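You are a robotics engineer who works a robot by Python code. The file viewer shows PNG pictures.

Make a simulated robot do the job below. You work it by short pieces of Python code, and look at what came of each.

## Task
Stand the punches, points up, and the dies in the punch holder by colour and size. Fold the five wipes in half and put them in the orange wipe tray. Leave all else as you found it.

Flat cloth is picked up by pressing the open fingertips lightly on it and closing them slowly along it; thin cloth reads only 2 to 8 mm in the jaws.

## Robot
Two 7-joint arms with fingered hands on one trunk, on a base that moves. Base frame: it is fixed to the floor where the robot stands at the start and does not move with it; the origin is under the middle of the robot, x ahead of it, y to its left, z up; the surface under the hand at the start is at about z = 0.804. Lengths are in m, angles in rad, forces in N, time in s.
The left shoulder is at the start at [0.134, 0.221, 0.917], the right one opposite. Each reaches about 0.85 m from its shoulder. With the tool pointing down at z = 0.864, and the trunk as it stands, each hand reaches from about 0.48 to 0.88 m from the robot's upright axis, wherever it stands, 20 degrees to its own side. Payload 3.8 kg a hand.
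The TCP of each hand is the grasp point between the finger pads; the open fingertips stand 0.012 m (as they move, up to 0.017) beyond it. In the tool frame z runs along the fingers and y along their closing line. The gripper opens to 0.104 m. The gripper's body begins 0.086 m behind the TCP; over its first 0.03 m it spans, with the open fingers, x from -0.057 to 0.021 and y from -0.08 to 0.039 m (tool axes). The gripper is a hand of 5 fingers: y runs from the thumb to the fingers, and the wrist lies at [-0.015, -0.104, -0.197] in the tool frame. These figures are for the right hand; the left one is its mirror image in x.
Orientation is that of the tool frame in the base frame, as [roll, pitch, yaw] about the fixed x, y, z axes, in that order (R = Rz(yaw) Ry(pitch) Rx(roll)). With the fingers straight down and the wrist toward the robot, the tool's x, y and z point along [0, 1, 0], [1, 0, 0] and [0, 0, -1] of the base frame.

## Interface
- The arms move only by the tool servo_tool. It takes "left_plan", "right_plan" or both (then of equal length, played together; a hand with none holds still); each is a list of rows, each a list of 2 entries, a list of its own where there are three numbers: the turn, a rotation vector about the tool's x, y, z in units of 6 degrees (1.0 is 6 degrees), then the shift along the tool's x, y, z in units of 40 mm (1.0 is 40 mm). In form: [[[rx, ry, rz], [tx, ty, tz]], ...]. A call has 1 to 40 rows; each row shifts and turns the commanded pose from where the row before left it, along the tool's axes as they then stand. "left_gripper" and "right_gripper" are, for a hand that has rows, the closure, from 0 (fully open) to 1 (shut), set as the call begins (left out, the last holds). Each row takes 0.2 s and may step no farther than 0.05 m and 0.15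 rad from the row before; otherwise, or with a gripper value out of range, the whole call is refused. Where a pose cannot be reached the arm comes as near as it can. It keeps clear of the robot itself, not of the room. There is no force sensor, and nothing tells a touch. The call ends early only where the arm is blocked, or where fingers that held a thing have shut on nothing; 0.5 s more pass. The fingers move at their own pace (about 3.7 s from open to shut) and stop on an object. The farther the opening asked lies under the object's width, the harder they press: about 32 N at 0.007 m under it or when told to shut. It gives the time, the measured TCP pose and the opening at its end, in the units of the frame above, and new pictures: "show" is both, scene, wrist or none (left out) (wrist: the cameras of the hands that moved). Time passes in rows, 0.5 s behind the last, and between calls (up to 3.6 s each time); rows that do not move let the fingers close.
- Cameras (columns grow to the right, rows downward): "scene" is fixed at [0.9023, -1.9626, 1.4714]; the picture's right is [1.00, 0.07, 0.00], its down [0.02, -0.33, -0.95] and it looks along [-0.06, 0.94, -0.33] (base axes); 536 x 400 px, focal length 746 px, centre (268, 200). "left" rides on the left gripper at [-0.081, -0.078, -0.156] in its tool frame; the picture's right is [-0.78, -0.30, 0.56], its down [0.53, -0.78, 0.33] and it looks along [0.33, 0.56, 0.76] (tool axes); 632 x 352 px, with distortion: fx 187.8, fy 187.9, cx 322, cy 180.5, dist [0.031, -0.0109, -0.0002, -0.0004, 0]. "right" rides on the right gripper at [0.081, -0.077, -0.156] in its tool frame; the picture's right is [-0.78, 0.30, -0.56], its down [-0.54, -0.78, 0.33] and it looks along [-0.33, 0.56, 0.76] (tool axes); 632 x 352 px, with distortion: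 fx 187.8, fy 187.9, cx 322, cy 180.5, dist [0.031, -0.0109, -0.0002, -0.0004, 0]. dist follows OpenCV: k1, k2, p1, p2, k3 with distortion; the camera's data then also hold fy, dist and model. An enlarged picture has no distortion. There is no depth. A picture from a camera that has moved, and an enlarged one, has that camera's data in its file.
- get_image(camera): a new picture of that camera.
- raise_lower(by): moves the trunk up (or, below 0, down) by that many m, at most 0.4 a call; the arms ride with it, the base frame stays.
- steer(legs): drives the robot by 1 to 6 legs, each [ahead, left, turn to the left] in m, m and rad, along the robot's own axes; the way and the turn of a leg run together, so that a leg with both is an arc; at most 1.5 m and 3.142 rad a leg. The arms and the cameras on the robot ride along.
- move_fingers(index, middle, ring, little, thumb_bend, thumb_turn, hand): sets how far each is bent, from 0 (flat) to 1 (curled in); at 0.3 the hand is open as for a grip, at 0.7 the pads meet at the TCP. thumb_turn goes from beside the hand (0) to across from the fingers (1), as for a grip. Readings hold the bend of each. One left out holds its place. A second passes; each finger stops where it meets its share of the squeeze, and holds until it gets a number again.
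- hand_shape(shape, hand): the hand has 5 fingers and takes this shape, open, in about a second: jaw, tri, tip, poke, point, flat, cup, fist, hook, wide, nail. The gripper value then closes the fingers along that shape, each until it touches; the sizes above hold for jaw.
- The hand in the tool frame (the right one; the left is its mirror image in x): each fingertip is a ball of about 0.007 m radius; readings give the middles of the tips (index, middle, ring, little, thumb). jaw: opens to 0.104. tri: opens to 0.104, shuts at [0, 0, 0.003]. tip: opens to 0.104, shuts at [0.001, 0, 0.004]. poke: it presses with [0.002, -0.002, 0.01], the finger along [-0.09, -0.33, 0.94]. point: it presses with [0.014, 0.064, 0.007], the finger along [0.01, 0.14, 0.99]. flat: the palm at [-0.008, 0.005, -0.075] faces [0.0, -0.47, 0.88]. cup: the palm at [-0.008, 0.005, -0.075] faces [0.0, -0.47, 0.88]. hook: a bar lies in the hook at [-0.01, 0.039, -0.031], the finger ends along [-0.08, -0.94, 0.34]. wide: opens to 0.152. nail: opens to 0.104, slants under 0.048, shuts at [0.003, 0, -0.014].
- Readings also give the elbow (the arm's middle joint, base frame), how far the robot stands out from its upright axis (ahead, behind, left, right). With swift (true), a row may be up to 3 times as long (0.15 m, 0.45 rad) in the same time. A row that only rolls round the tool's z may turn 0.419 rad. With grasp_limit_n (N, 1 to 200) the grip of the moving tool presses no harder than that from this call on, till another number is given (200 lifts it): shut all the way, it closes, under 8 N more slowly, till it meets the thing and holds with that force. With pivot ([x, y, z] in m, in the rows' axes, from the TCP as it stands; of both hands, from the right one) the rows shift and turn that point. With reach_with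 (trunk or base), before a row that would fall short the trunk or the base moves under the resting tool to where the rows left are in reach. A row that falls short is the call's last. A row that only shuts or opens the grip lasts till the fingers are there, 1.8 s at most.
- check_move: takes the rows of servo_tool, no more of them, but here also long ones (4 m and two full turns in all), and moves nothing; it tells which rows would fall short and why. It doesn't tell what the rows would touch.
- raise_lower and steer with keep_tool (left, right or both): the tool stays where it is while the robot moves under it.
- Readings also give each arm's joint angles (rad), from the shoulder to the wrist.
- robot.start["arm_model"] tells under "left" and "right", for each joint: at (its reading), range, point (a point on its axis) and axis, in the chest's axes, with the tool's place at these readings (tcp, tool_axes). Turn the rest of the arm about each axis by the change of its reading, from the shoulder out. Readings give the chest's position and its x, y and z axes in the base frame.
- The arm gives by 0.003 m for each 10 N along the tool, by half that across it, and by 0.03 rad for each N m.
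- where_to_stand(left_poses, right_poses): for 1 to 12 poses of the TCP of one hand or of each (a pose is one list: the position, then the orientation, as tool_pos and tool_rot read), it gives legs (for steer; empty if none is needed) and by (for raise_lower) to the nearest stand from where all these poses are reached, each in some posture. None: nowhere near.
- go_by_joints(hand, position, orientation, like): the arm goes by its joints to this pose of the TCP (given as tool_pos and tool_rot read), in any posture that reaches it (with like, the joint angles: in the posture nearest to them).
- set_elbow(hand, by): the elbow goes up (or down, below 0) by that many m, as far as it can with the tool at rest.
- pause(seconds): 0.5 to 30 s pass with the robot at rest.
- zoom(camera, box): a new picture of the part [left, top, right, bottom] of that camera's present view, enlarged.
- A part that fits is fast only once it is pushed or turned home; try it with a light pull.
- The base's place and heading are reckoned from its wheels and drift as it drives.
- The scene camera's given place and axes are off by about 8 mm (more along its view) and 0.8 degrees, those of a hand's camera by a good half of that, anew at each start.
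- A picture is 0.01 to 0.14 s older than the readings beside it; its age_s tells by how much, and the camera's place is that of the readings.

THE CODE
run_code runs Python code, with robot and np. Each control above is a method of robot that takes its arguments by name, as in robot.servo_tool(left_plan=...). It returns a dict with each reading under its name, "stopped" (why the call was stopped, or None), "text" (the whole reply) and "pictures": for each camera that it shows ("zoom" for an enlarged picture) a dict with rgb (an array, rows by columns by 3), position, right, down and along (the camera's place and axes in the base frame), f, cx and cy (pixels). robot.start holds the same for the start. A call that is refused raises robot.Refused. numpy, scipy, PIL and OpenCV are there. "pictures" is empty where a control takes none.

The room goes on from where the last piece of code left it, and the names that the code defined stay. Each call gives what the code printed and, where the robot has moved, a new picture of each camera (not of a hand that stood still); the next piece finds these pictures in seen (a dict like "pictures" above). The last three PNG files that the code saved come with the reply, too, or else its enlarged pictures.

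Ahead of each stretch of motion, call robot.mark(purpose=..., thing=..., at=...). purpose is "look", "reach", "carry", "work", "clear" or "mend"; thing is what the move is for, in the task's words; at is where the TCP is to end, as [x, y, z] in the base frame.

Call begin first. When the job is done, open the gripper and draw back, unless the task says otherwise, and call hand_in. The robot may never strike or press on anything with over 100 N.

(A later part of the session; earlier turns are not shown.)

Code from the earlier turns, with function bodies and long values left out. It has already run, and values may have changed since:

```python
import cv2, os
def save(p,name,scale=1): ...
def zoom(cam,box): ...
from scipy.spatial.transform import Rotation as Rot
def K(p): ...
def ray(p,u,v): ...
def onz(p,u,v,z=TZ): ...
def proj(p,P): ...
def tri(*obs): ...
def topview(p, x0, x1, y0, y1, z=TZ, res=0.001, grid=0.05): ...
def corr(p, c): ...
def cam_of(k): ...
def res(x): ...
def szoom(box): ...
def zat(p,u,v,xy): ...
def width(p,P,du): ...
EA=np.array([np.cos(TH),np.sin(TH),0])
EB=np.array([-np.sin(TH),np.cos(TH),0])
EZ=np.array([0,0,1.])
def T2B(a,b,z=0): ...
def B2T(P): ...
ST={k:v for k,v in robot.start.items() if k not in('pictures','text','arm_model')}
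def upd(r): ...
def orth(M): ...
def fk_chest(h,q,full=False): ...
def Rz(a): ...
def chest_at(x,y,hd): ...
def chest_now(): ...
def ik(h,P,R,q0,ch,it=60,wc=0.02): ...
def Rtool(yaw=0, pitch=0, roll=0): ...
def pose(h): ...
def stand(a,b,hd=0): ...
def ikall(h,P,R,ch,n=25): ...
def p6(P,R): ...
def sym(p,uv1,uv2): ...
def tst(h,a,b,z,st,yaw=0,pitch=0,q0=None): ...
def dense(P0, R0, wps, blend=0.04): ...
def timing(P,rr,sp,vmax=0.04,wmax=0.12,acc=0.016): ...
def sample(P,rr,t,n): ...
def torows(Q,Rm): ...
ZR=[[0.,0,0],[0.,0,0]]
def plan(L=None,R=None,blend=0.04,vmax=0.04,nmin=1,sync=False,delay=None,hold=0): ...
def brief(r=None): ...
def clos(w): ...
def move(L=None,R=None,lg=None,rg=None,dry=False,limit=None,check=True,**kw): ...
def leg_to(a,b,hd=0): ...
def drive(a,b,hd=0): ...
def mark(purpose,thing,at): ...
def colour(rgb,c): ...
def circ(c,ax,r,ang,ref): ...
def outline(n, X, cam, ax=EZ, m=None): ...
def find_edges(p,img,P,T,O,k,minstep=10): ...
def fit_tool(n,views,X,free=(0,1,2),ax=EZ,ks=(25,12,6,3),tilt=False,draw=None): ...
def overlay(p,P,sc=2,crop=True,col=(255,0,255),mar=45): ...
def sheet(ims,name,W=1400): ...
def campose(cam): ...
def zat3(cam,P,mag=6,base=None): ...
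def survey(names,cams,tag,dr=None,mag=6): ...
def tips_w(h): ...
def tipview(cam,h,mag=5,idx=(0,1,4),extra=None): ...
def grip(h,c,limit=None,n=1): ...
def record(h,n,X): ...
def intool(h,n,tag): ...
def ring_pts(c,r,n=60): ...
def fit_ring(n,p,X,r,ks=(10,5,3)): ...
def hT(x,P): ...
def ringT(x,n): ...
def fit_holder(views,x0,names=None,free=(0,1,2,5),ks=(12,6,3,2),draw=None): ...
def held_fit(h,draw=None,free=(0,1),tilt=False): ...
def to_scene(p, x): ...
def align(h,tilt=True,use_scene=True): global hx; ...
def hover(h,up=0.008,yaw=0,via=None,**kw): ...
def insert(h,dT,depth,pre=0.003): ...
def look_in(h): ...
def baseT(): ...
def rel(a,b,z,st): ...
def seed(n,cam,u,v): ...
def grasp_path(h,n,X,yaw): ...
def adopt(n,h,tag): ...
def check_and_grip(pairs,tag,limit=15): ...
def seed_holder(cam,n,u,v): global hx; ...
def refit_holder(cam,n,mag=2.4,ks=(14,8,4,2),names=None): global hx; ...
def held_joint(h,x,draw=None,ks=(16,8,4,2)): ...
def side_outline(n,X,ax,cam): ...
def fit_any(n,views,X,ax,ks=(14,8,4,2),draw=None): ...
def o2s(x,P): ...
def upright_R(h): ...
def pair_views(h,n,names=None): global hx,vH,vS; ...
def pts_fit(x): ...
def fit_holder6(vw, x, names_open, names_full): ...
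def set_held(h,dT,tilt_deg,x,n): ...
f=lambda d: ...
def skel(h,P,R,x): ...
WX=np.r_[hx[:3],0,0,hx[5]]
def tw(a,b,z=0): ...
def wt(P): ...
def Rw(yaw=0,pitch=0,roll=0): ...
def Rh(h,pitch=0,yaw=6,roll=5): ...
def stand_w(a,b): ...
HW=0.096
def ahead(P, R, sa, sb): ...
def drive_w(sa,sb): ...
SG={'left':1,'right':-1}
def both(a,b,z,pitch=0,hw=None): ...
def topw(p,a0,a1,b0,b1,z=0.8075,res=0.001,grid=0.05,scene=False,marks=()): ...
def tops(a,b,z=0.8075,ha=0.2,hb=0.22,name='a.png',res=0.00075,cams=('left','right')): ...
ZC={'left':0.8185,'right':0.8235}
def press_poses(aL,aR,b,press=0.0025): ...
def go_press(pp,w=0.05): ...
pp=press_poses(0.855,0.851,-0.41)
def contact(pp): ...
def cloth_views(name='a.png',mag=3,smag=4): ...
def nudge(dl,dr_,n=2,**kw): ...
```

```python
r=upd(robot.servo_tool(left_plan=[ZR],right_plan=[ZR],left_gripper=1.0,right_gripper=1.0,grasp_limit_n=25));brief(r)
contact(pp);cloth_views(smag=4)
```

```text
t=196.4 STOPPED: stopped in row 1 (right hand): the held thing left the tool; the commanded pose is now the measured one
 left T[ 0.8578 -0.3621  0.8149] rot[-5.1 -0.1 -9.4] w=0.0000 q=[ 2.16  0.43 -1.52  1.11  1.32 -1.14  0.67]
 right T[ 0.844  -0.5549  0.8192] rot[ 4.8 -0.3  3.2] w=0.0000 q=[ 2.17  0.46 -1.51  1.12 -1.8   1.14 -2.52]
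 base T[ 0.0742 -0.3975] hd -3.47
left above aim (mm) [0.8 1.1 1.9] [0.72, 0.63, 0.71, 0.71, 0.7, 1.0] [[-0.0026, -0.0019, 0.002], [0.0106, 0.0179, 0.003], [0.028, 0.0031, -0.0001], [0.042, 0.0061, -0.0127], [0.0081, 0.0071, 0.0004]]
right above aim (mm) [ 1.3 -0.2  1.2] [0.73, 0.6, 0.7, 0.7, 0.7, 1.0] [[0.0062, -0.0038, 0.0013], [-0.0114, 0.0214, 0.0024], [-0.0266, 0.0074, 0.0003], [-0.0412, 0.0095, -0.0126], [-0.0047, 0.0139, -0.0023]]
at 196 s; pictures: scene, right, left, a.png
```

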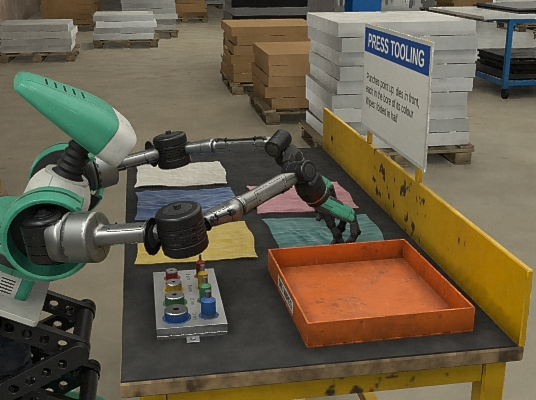

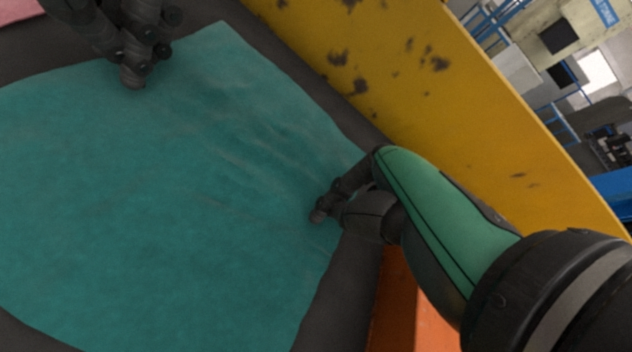

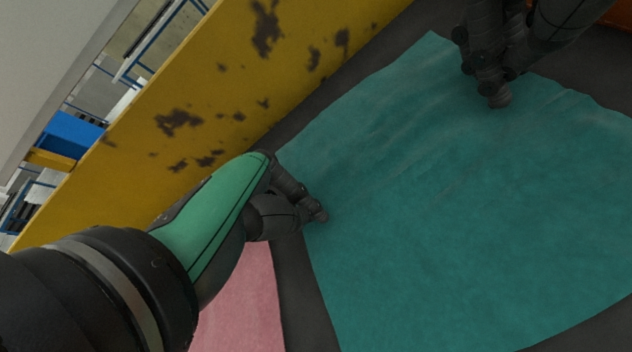

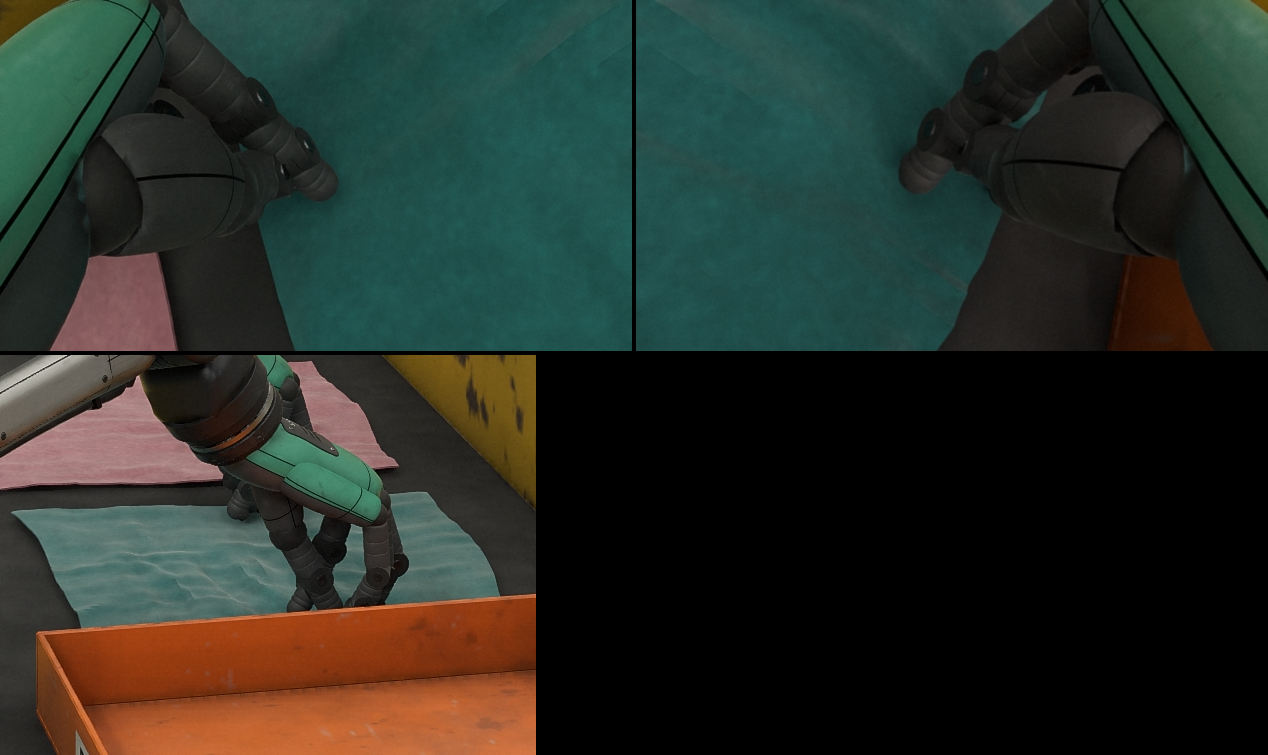

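```python
def cross_views(name='a.png',mag=5,smag=6):
    c=(pose('left')[0]+pose('right')[0])/2
    sheet([zat3('right',pose('left')[0]-[0,0,.01],mag)['rgb'],zat3('left',pose('right')[0]-[0,0,.01],mag)['rgb'],zat3('scene',o2s(WX,c)[0],smag)['rgb']],name,1300)
cross_views('a.png',4)
mark('work','teal wipe',pose('right')[0]+[0,0,0.025])
nudge([0,0,0.025],[0,0,0.025],n=4)
cross_views('b.png',4,4)
```

```text
t=197.1 STOPPED: stopped in row 1 (right hand): the held thing left the tool; the commanded pose is now the measured one
 left T[ 0.858  -0.3621  0.8204] rot[-5.1 -0.1 -9.4] w=0.0000 q=[ 2.17  0.42 -1.52  1.1   1.32 -1.15  0.66]
 right T[ 0.8443 -0.5548  0.8254] rot[ 4.8 -0.4  3.2] w=0.0022 q=[ 2.17  0.46 -1.5   1.11 -1.8   1.15 -2.53]
 base T[ 0.0742 -0.3975] hd -3.47
at 197 s; pictures: scene, right, left, a.png, b.png
```

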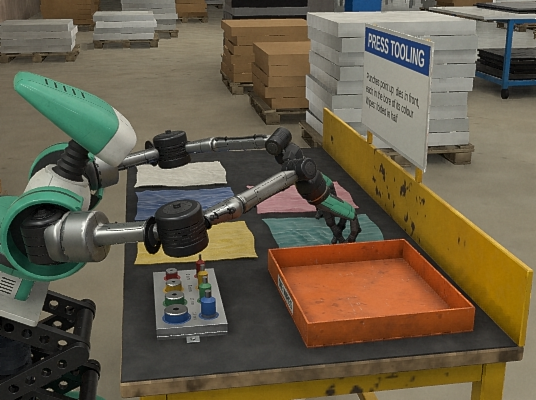

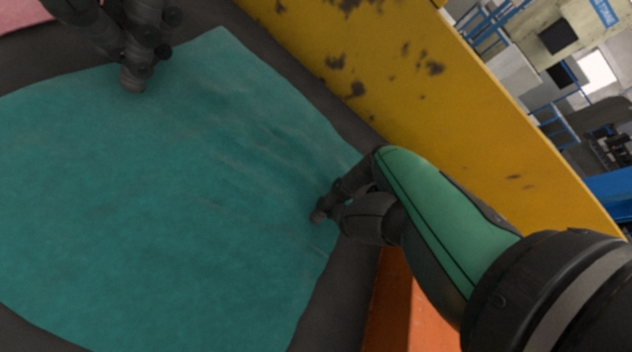

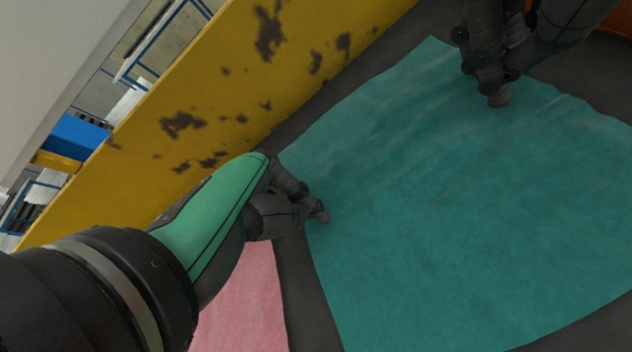

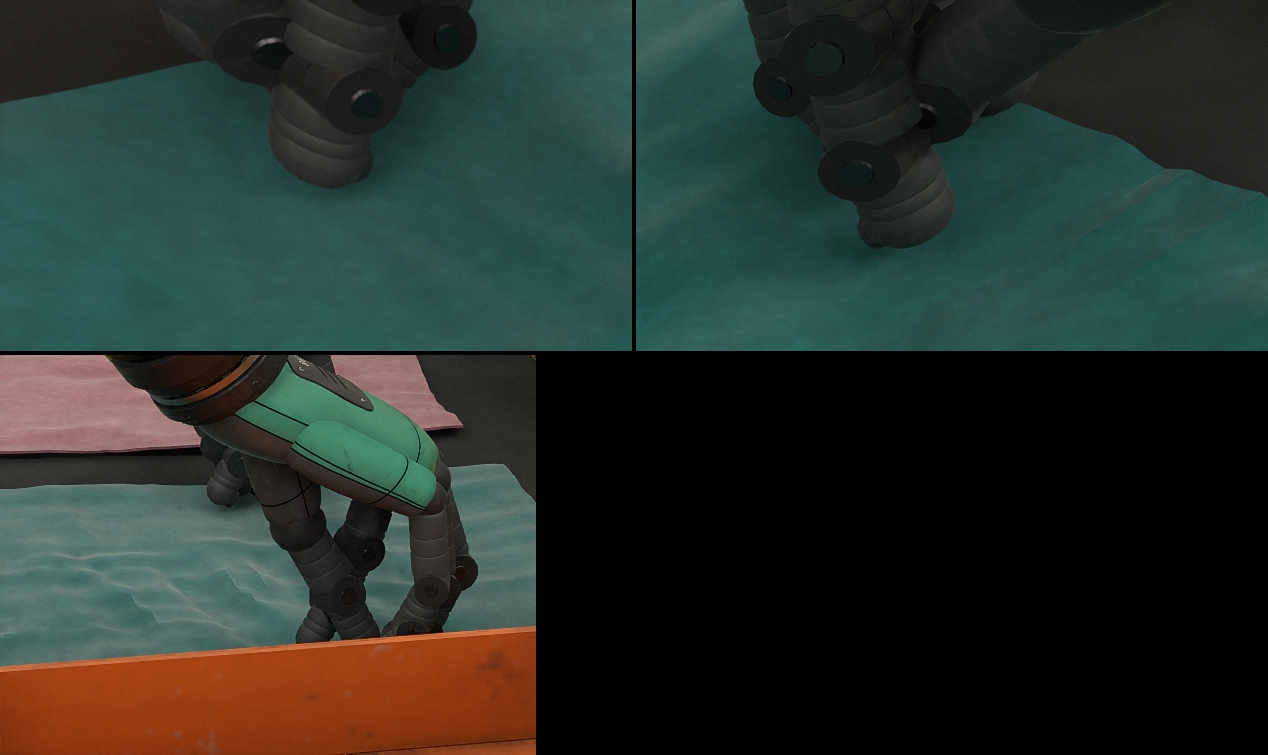

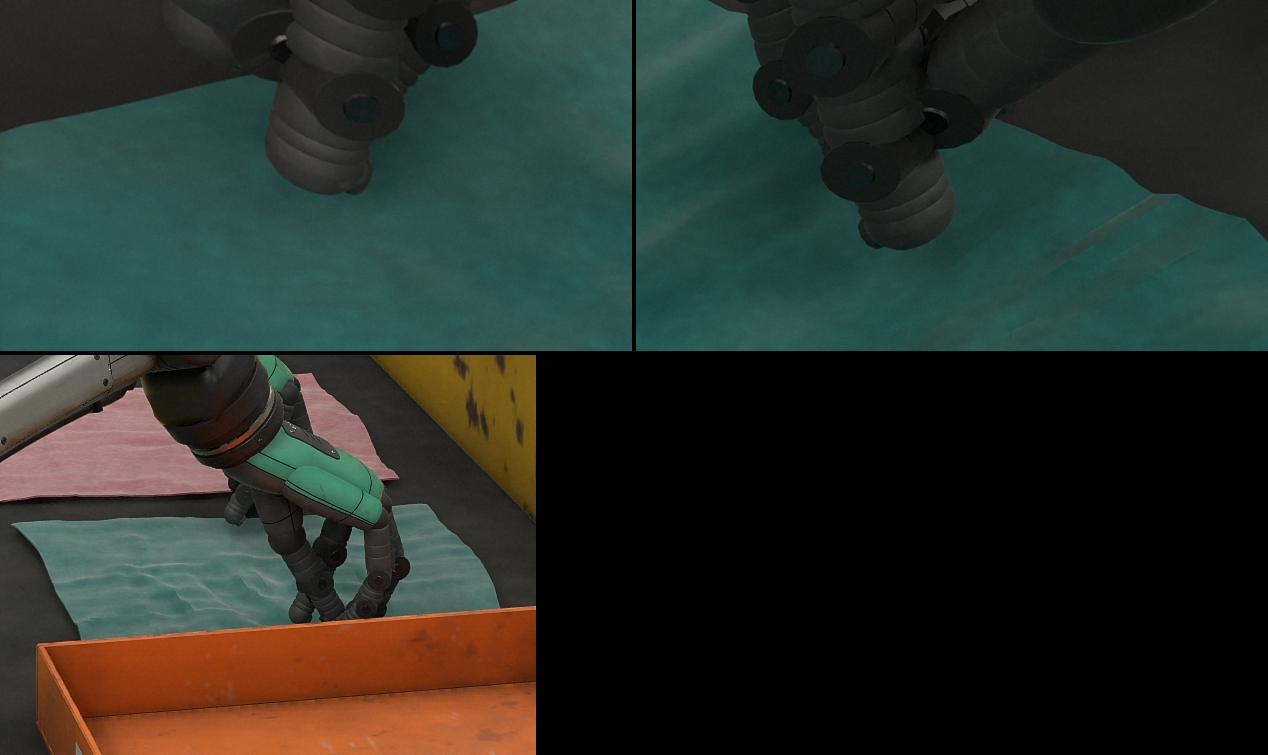

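```python
print(ST['left_fingertips'],ST['right_fingertips'])
nudge([0,0,0.02],[0,0,0.02],n=3)
print(ST['left_fingertips'],ST['right_fingertips'])
cross_views('b.png',3,4)
```

```text
[[-0.0061, -0.0038, 0.0014], [0.0124, 0.018, 0.0035], [0.027, 0.004, 0.0013], [0.0423, 0.0052, -0.0114], [0.0058, 0.0094, -0.0007]] [[0.0063, -0.0034, 0.0009], [-0.0114, 0.0214, 0.0024], [-0.0266, 0.0074, 0.0003], [-0.0412, 0.0095, -0.0126], [-0.0051, 0.0134, -0.0037]]
t=198.2
 left T[ 0.8584 -0.3624  0.8398] rot[-5.1  0.  -9.3] w=0.0000 q=[ 2.19  0.41 -1.49  1.07  1.34 -1.18  0.64]
 right T[ 0.8439 -0.5544  0.8453] rot[ 4.8 -0.3  3.2] w=0.0000 q=[ 2.2   0.44 -1.49  1.09 -1.78  1.18 -2.55]
 base T[ 0.0742 -0.3975] hd -3.47
[[-0.0073, -0.0026, 0.0033], [0.0111, 0.0193, 0.0036], [0.027, 0.004, 0.0013], [0.0423, 0.0052, -0.0114], [0.0051, 0.0005, 0.0013]] [[0.0069, 0.0046, 0.0047], [-0.0108, 0.0103, 0.0037], [-0.0272, 0.0037, 0.0003], [-0.0431, 0.0059, -0.0117], [-0.002, -0.0047, 0.0032]]
at 198 s; pictures: scene, right, left, b.png
```

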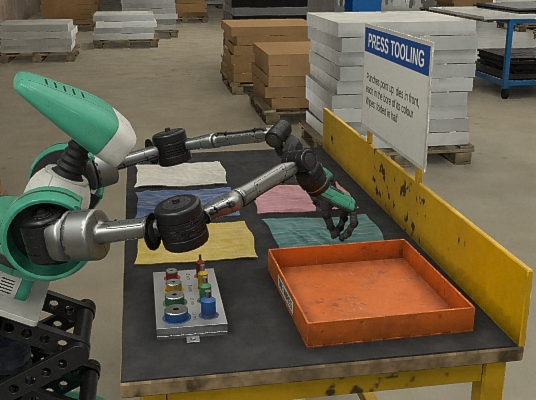

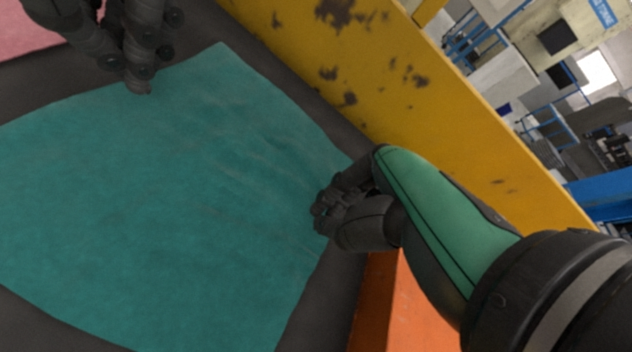

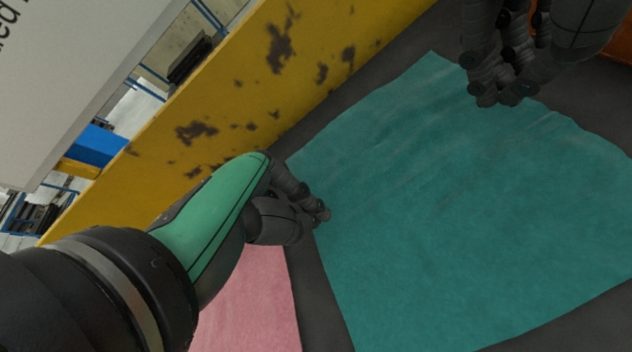

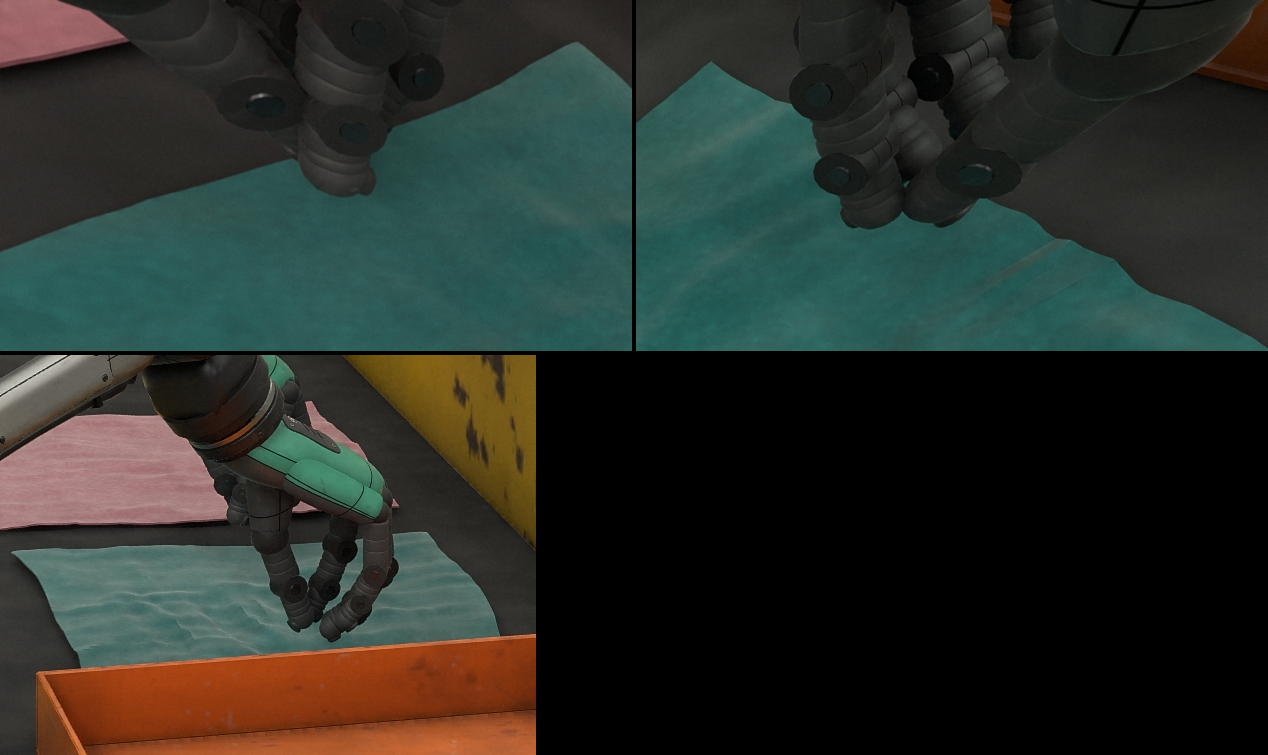

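```python
HW=0.094
def Rh(h,pitch=0,yaw=10,roll=0):
    s=SG[h]
    return Rot.from_rotvec(-np.radians(pitch)*(Rz(WX[5])@EB)).as_matrix()@Rw(-s*yaw,0,-s*roll)
ZC={'left':0.8143,'right':0.8187}
pp={h:(tw(a-0.001,-0.41+SG[h]*HW-0.003,ZC[h]-0.0025),Rh(h,0.5)) for h,a in(('left',0.855),('right',0.850))}
mark('mend','teal wipe',pp['right'][0])
move(L=[(pp['left'][0]+[0,0,0.012],pp['left'][1],0.25),(*pp['left'],0.12)],R=[(pp['right'][0]+[0,0,0.012],pp['right'][1],0.25),(*pp['right'],0.12)],lg=clos(0.085),rg=clos(0.085),blend=0.004,sync=True,nmin=12,delay={'left':4,'right':4})
def contact(pp):
    for h in SG:
        P,R=pose(h);print(h,'off aim mm',(B2T(P-pp[h][0])*1000).round(1),'turn (tool xyz) deg',np.degrees(Rot.from_matrix(pp[h][1].T@R).as_rotvec()).round(2),ST[h+'_bend'],(np.array(ST[h+'_fingertips'])*1000).round(1).tolist())
contact(pp);cross_views('a.png',2.5,4)
```

```text
16 rows t=202.8
 left T[ 0.8559 -0.3646  0.8144] rot[  0.   -0.7 -13.1] w=0.0828 q=[ 2.16  0.4  -1.52  1.1   1.28 -1.16  0.59]
 right T[ 0.8424 -0.5528  0.8189] rot[ 0.  -0.7  6.9] w=0.0857 q=[ 2.17  0.44 -1.52  1.12 -1.83  1.15 -2.59]
 base T[ 0.0742 -0.3975] hd -3.47
left off aim mm [-1.   0.6  2.6] turn (tool xyz) deg [-0.17  0.03  0.05] [0.38, 0.37, 0.37, 0.38, 0.39, 0.98] [[-6.0, 49.0, 3.7], [11.2, 50.0, 3.5], [28.6, 50.6, 1.1], [41.6, 51.2, -15.4], [-0.2, -49.9, 3.1]]
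right off aim mm [ 0.6 -0.2  2.7] turn (tool xyz) deg [-0.23  0.09  0.05] [0.37, 0.38, 0.37, 0.39, 0.37, 0.99] [[5.7, 48.8, 4.1], [-10.2, 48.9, 4.1], [-26.9, 49.8, -0.4], [-43.6, 49.1, -14.7], [0.4, -49.7, 3.1]]
at 203 s; pictures: scene, right, left, a.png
```

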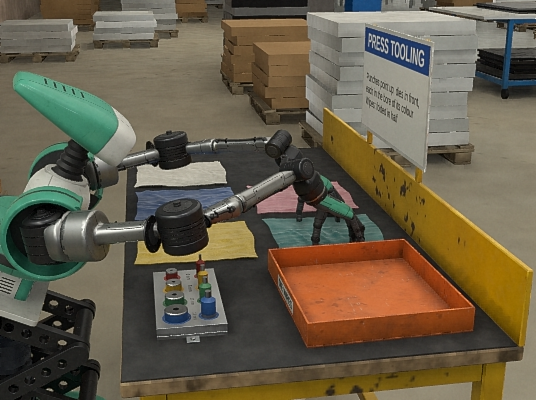

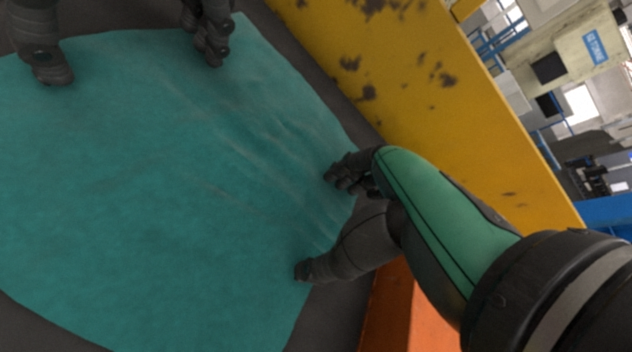

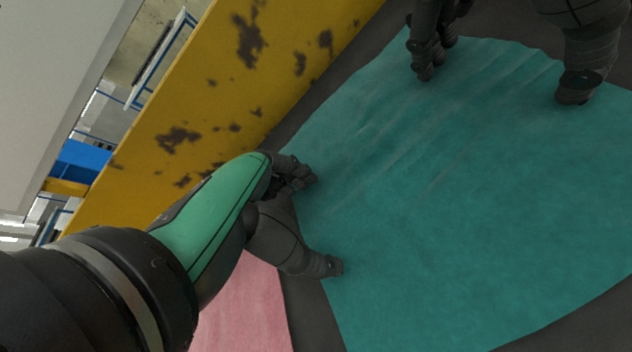

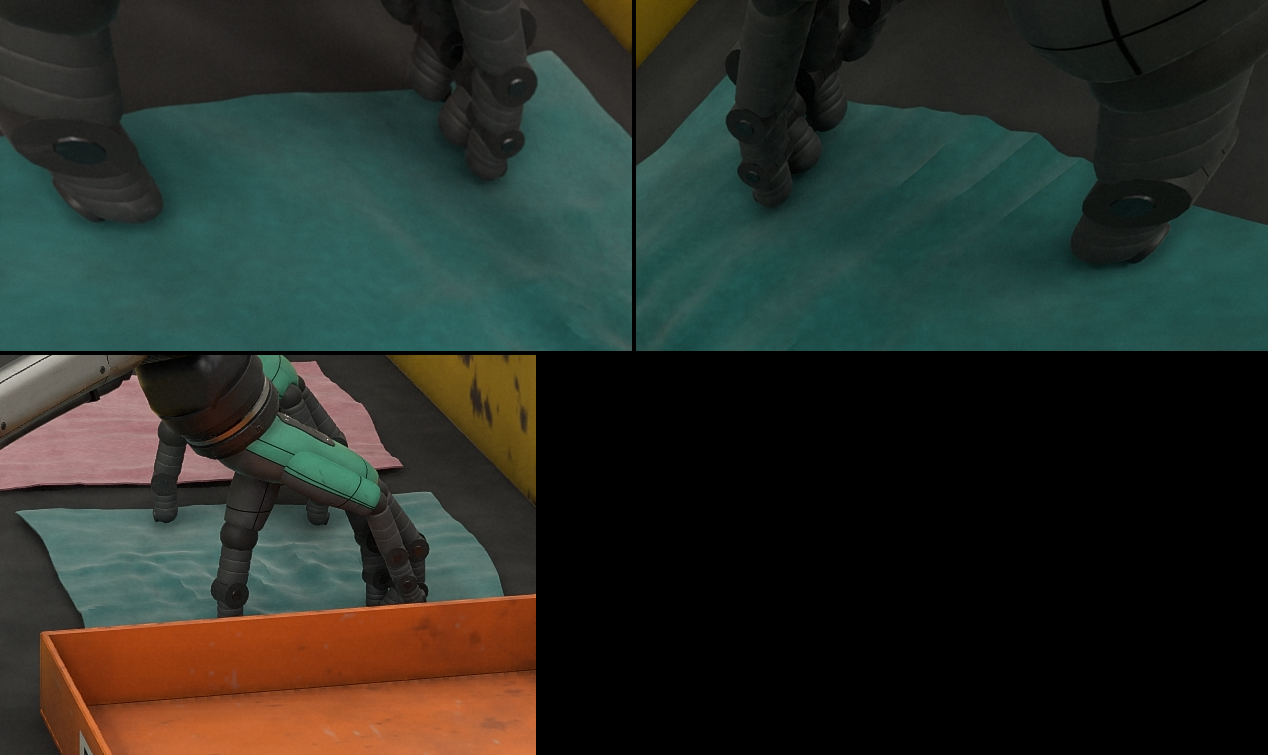

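```python
row=[[-0.2/6,0,0],[0,0,-0.001/0.04]]
r=upd(robot.servo_tool(left_plan=[row]+[ZR]*7,right_plan=[row]+[ZR]*7,left_gripper=clos(0.04),right_gripper=clos(0.04),grasp_limit_n=200));brief(r)
for h in SG: pp[h]=(pp[h][0]+[0,0,0.001],Rh(h,0.7))
contact(pp);cross_views('a.png',2.5,4)
```

```text
t=205.1 STOPPED: stopped in row 8 (right hand): the held thing left the tool; the commanded pose is now the measured one
 left T[ 0.8564 -0.3646  0.8147] rot[  0.   -0.7 -13.3] w=0.0403 q=[ 2.17  0.4  -1.52  1.1   1.28 -1.16  0.59]
 right T[ 0.8434 -0.5526  0.8199] rot[ 0.  -0.6  7. ] w=0.0425 q=[ 2.18  0.44 -1.52  1.12 -1.82  1.16 -2.6 ]
 base T[ 0.0743 -0.3975] hd -3.47
left off aim mm [-0.5  0.5  1.9] turn (tool xyz) deg [-0.03 -0.01  0.17] [0.55, 0.55, 0.55, 0.55, 0.54, 1.0] [[-6.2, 26.8, 3.6], [11.6, 27.1, 4.0], [28.5, 26.8, -0.5], [42.8, 28.4, -12.0], [0.0, -29.1, 2.9]]
right off aim mm [1.6 0.  2.7] turn (tool xyz) deg [ 0.08  0.12 -0.06] [0.54, 0.54, 0.55, 0.55, 0.53, 1.0] [[5.8, 27.8, 3.6], [-10.8, 28.4, 3.7], [-27.5, 27.3, 0.1], [-42.8, 29.0, -11.9], [0.1, -31.3, 2.8]]
at 205 s; pictures: scene, right, left, a.png
```

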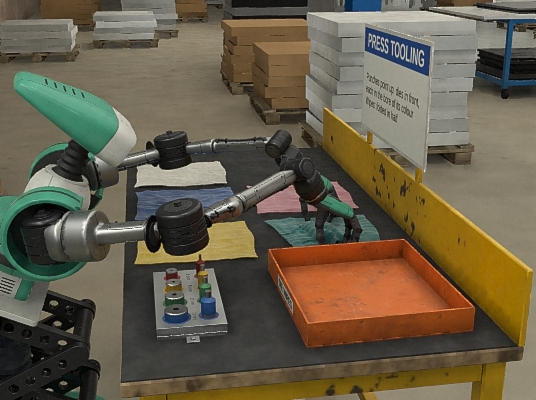

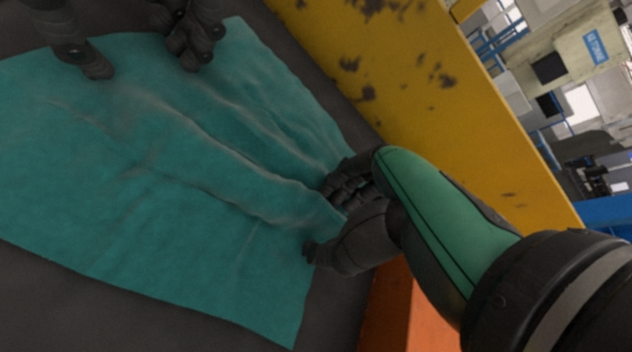

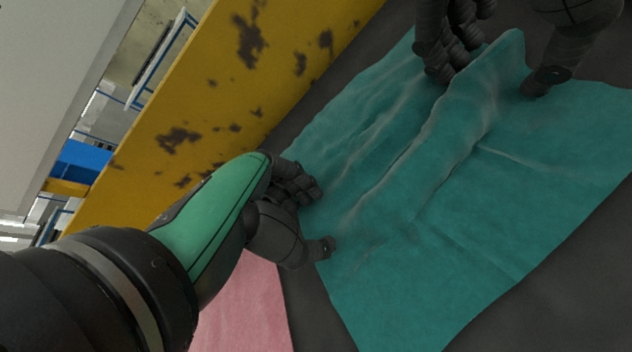

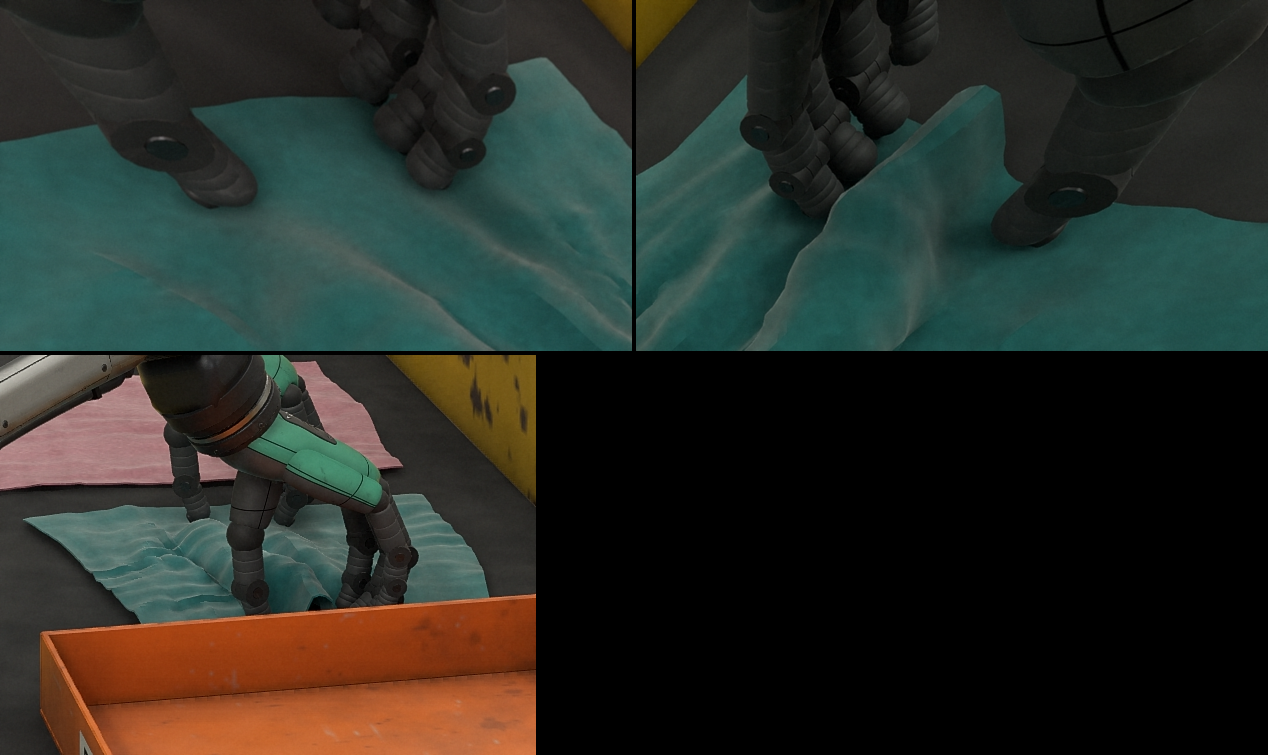

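```python
mark('work','teal wipe',pose('right')[0]+[0,0,0.03])
r=upd(robot.servo_tool(left_plan=[[[0,0,0],[0,0,-0.004/0.04]]]+[ZR]*8,right_plan=[[[0,0,0],[0,0,0.0012/0.04]]]+[ZR]*8,left_gripper=clos(0.06),right_gripper=1.0));brief(r)
contact(pp);cross_views('a.png',2.5,4)
```

```text
t=208.0
 left T[ 0.8563 -0.3647  0.8187] rot[  0.   -0.8 -13.1] w=0.0605 q=[ 2.17  0.4  -1.52  1.1   1.29 -1.17  0.59]
 right T[ 0.8433 -0.5521  0.8198] rot[ 0.  -0.7  7. ] w=0.0000 q=[ 2.18  0.44 -1.52  1.12 -1.82  1.15 -2.59]
 base T[ 0.0742 -0.3975] hd -3.47
left off aim mm [-0.7  0.5  5.9] turn (tool xyz) deg [-0.09 -0.01  0.05] [0.47, 0.47, 0.47, 0.47, 0.47, 1.0] [[-6.1, 36.8, 4.3], [10.6, 36.9, 3.9], [28.0, 38.1, 0.0], [42.8, 40.1, -11.5], [0.2, -38.8, 3.1]]
right off aim mm [1.5 0.6 2.6] turn (tool xyz) deg [-0.03  0.12 -0.06] [0.71, 0.72, 0.72, 0.72, 0.64, 1.0] [[5.1, -0.1, 2.9], [-10.5, -0.7, 4.0], [-26.7, 0.5, 0.1], [-41.8, 1.6, -11.6], [-0.6, -13.9, 2.9]]
at 208 s; pictures: scene, right, left, a.png
```

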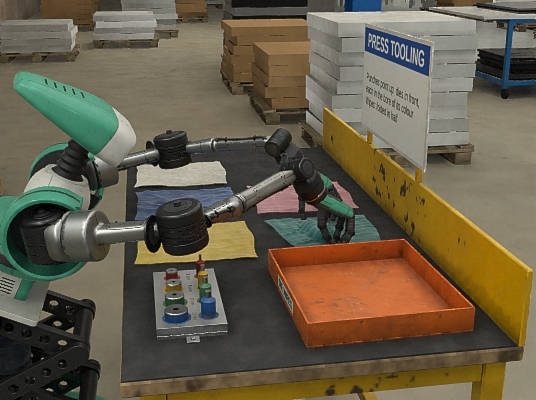

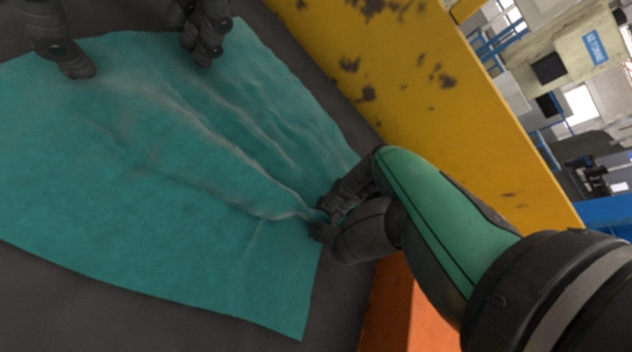

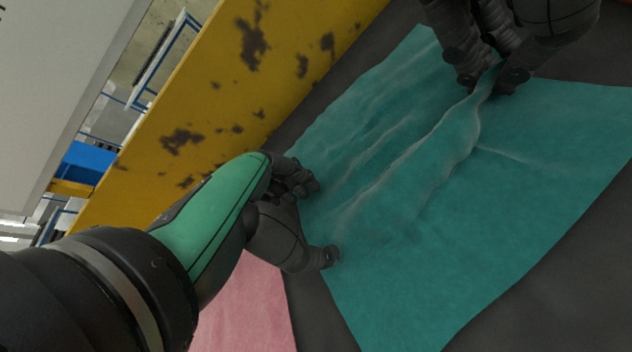

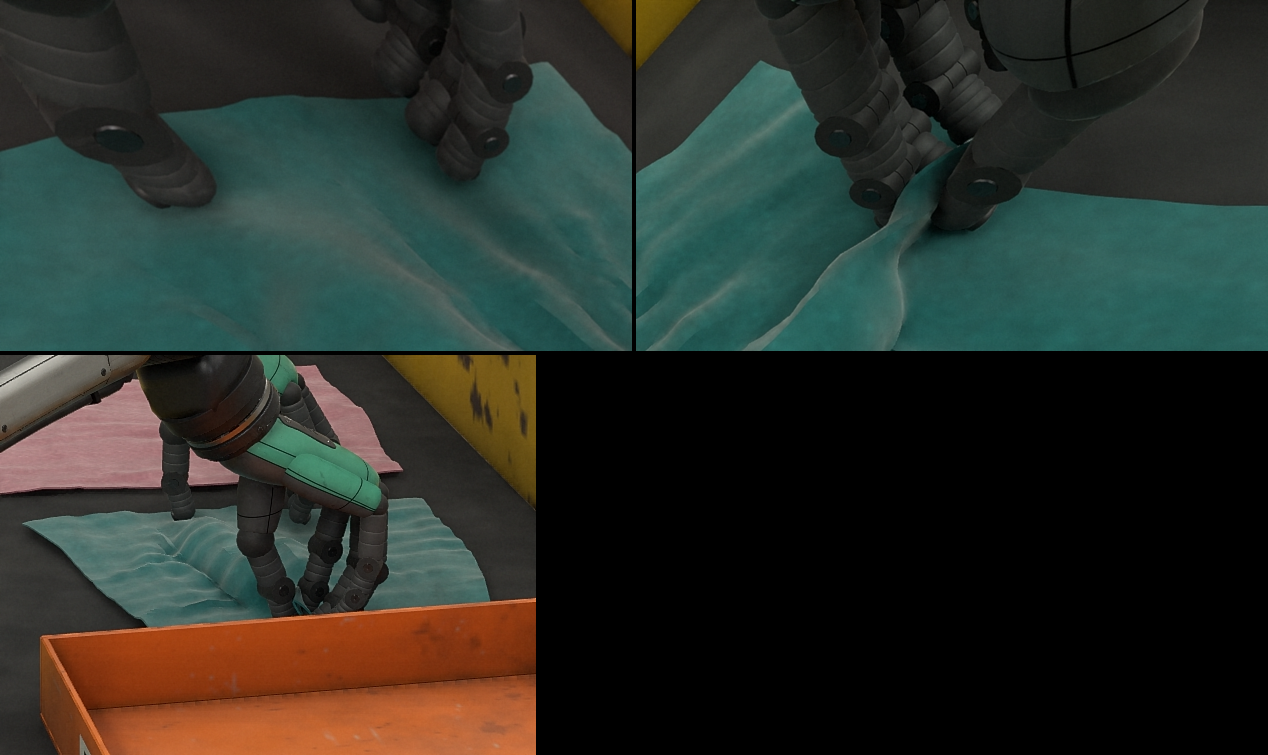

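```python
PL,RL=pose('left');PR,RR=pose('right')
move(L=[(np.r_[PL[:2],0.8144-0.0035],Rh('left',0.7),0.1)],R=[(PR+[0,0,0.018],RR,0.2)],lg=clos(0.072),delay={'left':3})
cross_views('a.png',2.5,4)
r=upd(robot.servo_tool(left_plan=[ZR]*7,left_gripper=clos(0.03)));brief(r)
contact(pp);cross_views('b.png',2.5,4)
```

```text
6 rows t=210.5
 left T[ 0.8572 -0.3652  0.8144] rot[ -0.1  -0.6 -13.1] w=0.0742 q=[ 2.16  0.39 -1.52  1.09  1.28 -1.17  0.59]
 right T[ 0.8439 -0.552   0.8359] rot[ 0.  -0.7  7. ] w=0.0000 q=[ 2.2   0.43 -1.51  1.09 -1.81  1.18 -2.62]
 base T[ 0.0743 -0.3975] hd -3.47
t=212.5
 left T[ 0.8574 -0.3651  0.8136] rot[ -0.1  -1.1 -13.3] w=0.0101 q=[ 2.16  0.4  -1.52  1.11  1.28 -1.16  0.6 ]
 right T[ 0.8441 -0.5519  0.8359] rot[ 0.  -0.7  7. ] w=0.0000 q=[ 2.2   0.43 -1.51  1.09 -1.81  1.18 -2.61]
 base T[ 0.0743 -0.3975] hd -3.47
left off aim mm [0.5 0.1 0.8] turn (tool xyz) deg [-0.43 -0.12  0.16] [0.7, 0.69, 0.7, 0.7, 0.66, 1.0] [[-6.1, 9.3, 3.3], [10.9, 9.3, 3.2], [28.3, 5.5, 0.0], [42.7, 8.6, -12.0], [1.1, -7.6, 1.2]]
right off aim mm [ 2.3  0.7 18.7] turn (tool xyz) deg [-0.03  0.12 -0.06] [0.71, 0.72, 0.72, 0.72, 0.65, 1.0] [[5.9, 0.6, 3.0], [-10.5, -0.7, 4.0], [-26.7, 0.5, 0.1], [-41.8, 1.6, -11.6], [-0.6, -13.9, 2.9]]
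at 212 s; pictures: scene, right, left, a.png, b.png
```

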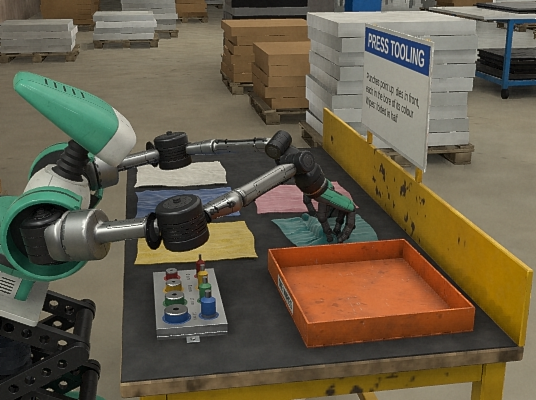

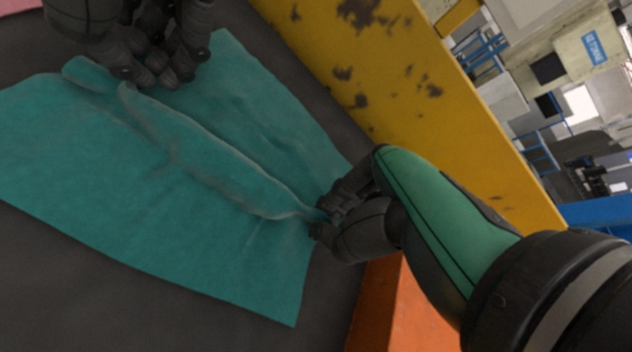

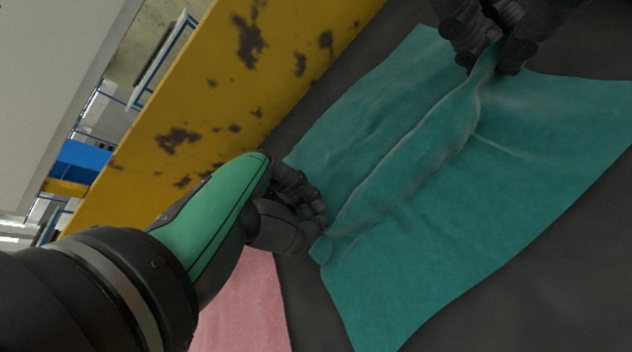

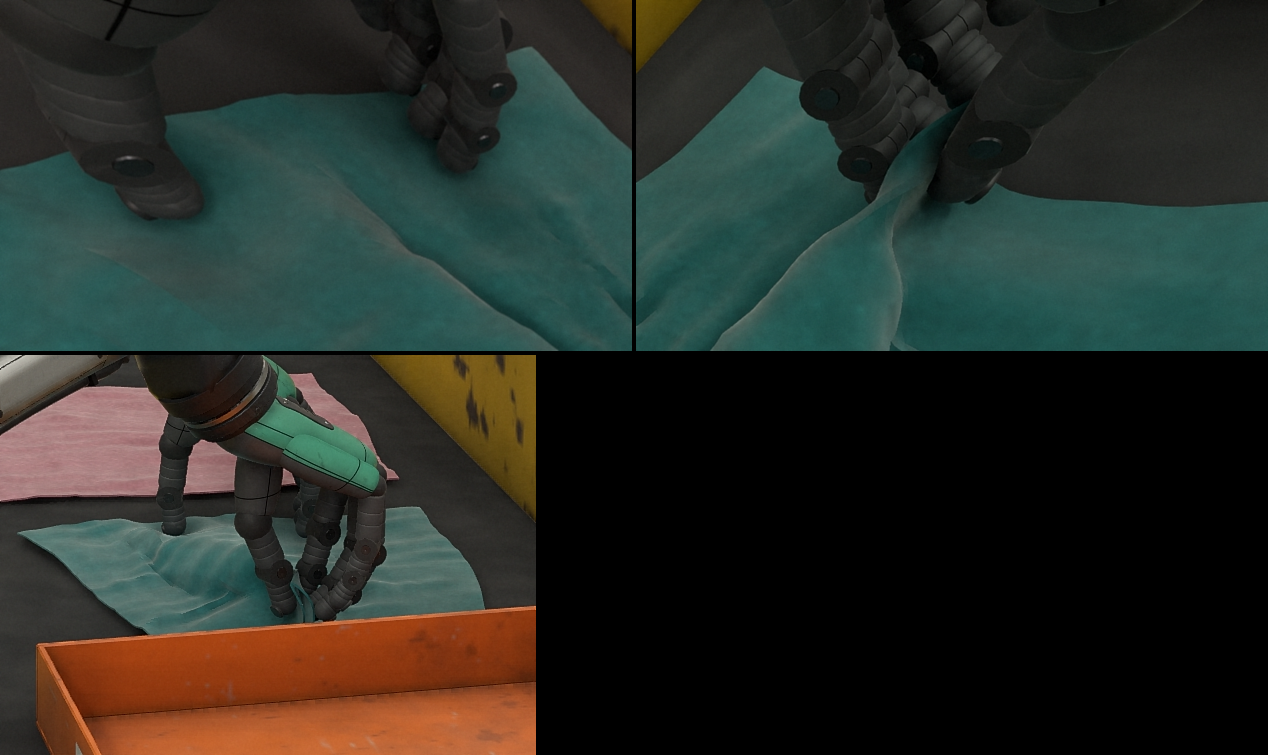

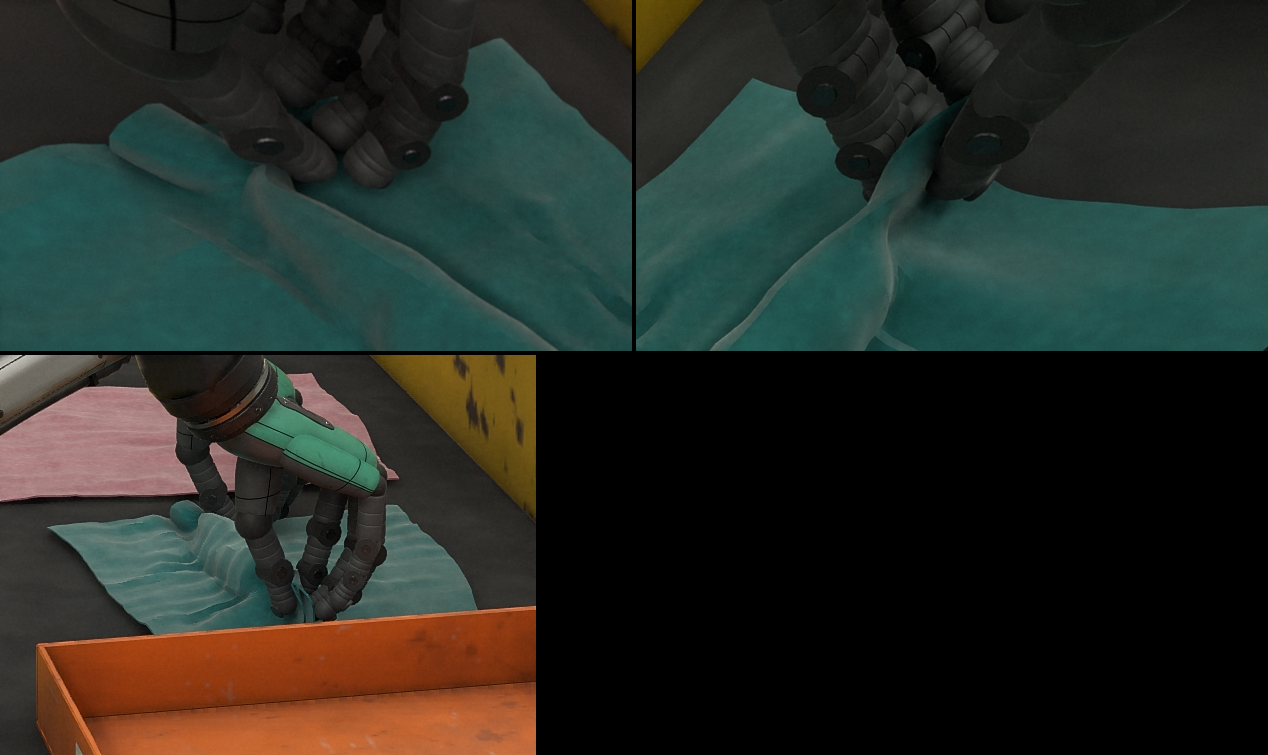

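```python
tops(0.85,-0.40,z=0.806,ha=0.17,hb=0.18,res=0.0006)
save(zat3('right',pose('left')[0]-[0.02,0,.01],3),'b.png',1.6)
```

```text
at 212 s; pictures: a.png, b.png
```

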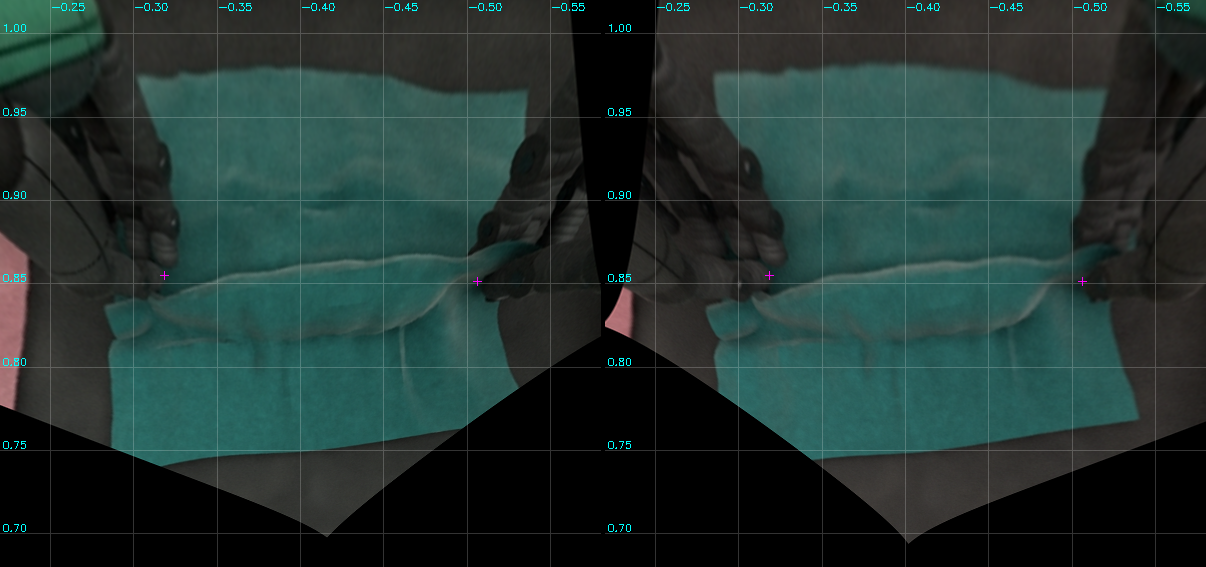

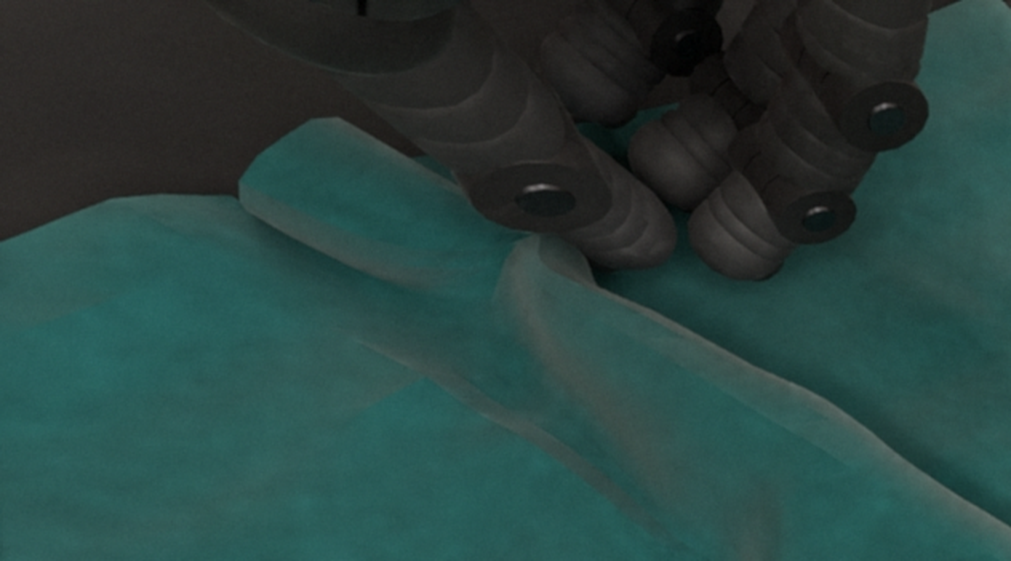

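```python
PL,RL=pose('left');Rl=Rh('left',1.2)
Pn=tw(0.829,-0.320,0.8144-0.002)
mark('mend','teal wipe',Pn)
move(L=[(PL+[0,0,0.028],Rl,0.3),(Pn+[0,0,0.03],Rl,0.3)],lg=clos(0.06),blend=0.008,hold=2)
tops(0.85,-0.40,z=0.812,ha=0.13,hb=0.16,res=0.0006)
save(zat3('right',pose('left')[0]-[0.0,0,.03],3),'b.png',1.6)
```

```text
7 rows t=214.4
 left T[ 0.8314 -0.3657  0.8392] rot[  0.   -0.8 -13.3] w=0.0590 q=[ 2.2   0.46 -1.49  1.24  1.27 -1.24  0.65]
 right T[ 0.8444 -0.552   0.8358] rot[ 0.  -0.7  7. ] w=0.0000 q=[ 2.2   0.43 -1.51  1.09 -1.81  1.18 -2.62]
 base T[ 0.0742 -0.3975] hd -3.47
at 214 s; pictures: scene, left, a.png, b.png
```

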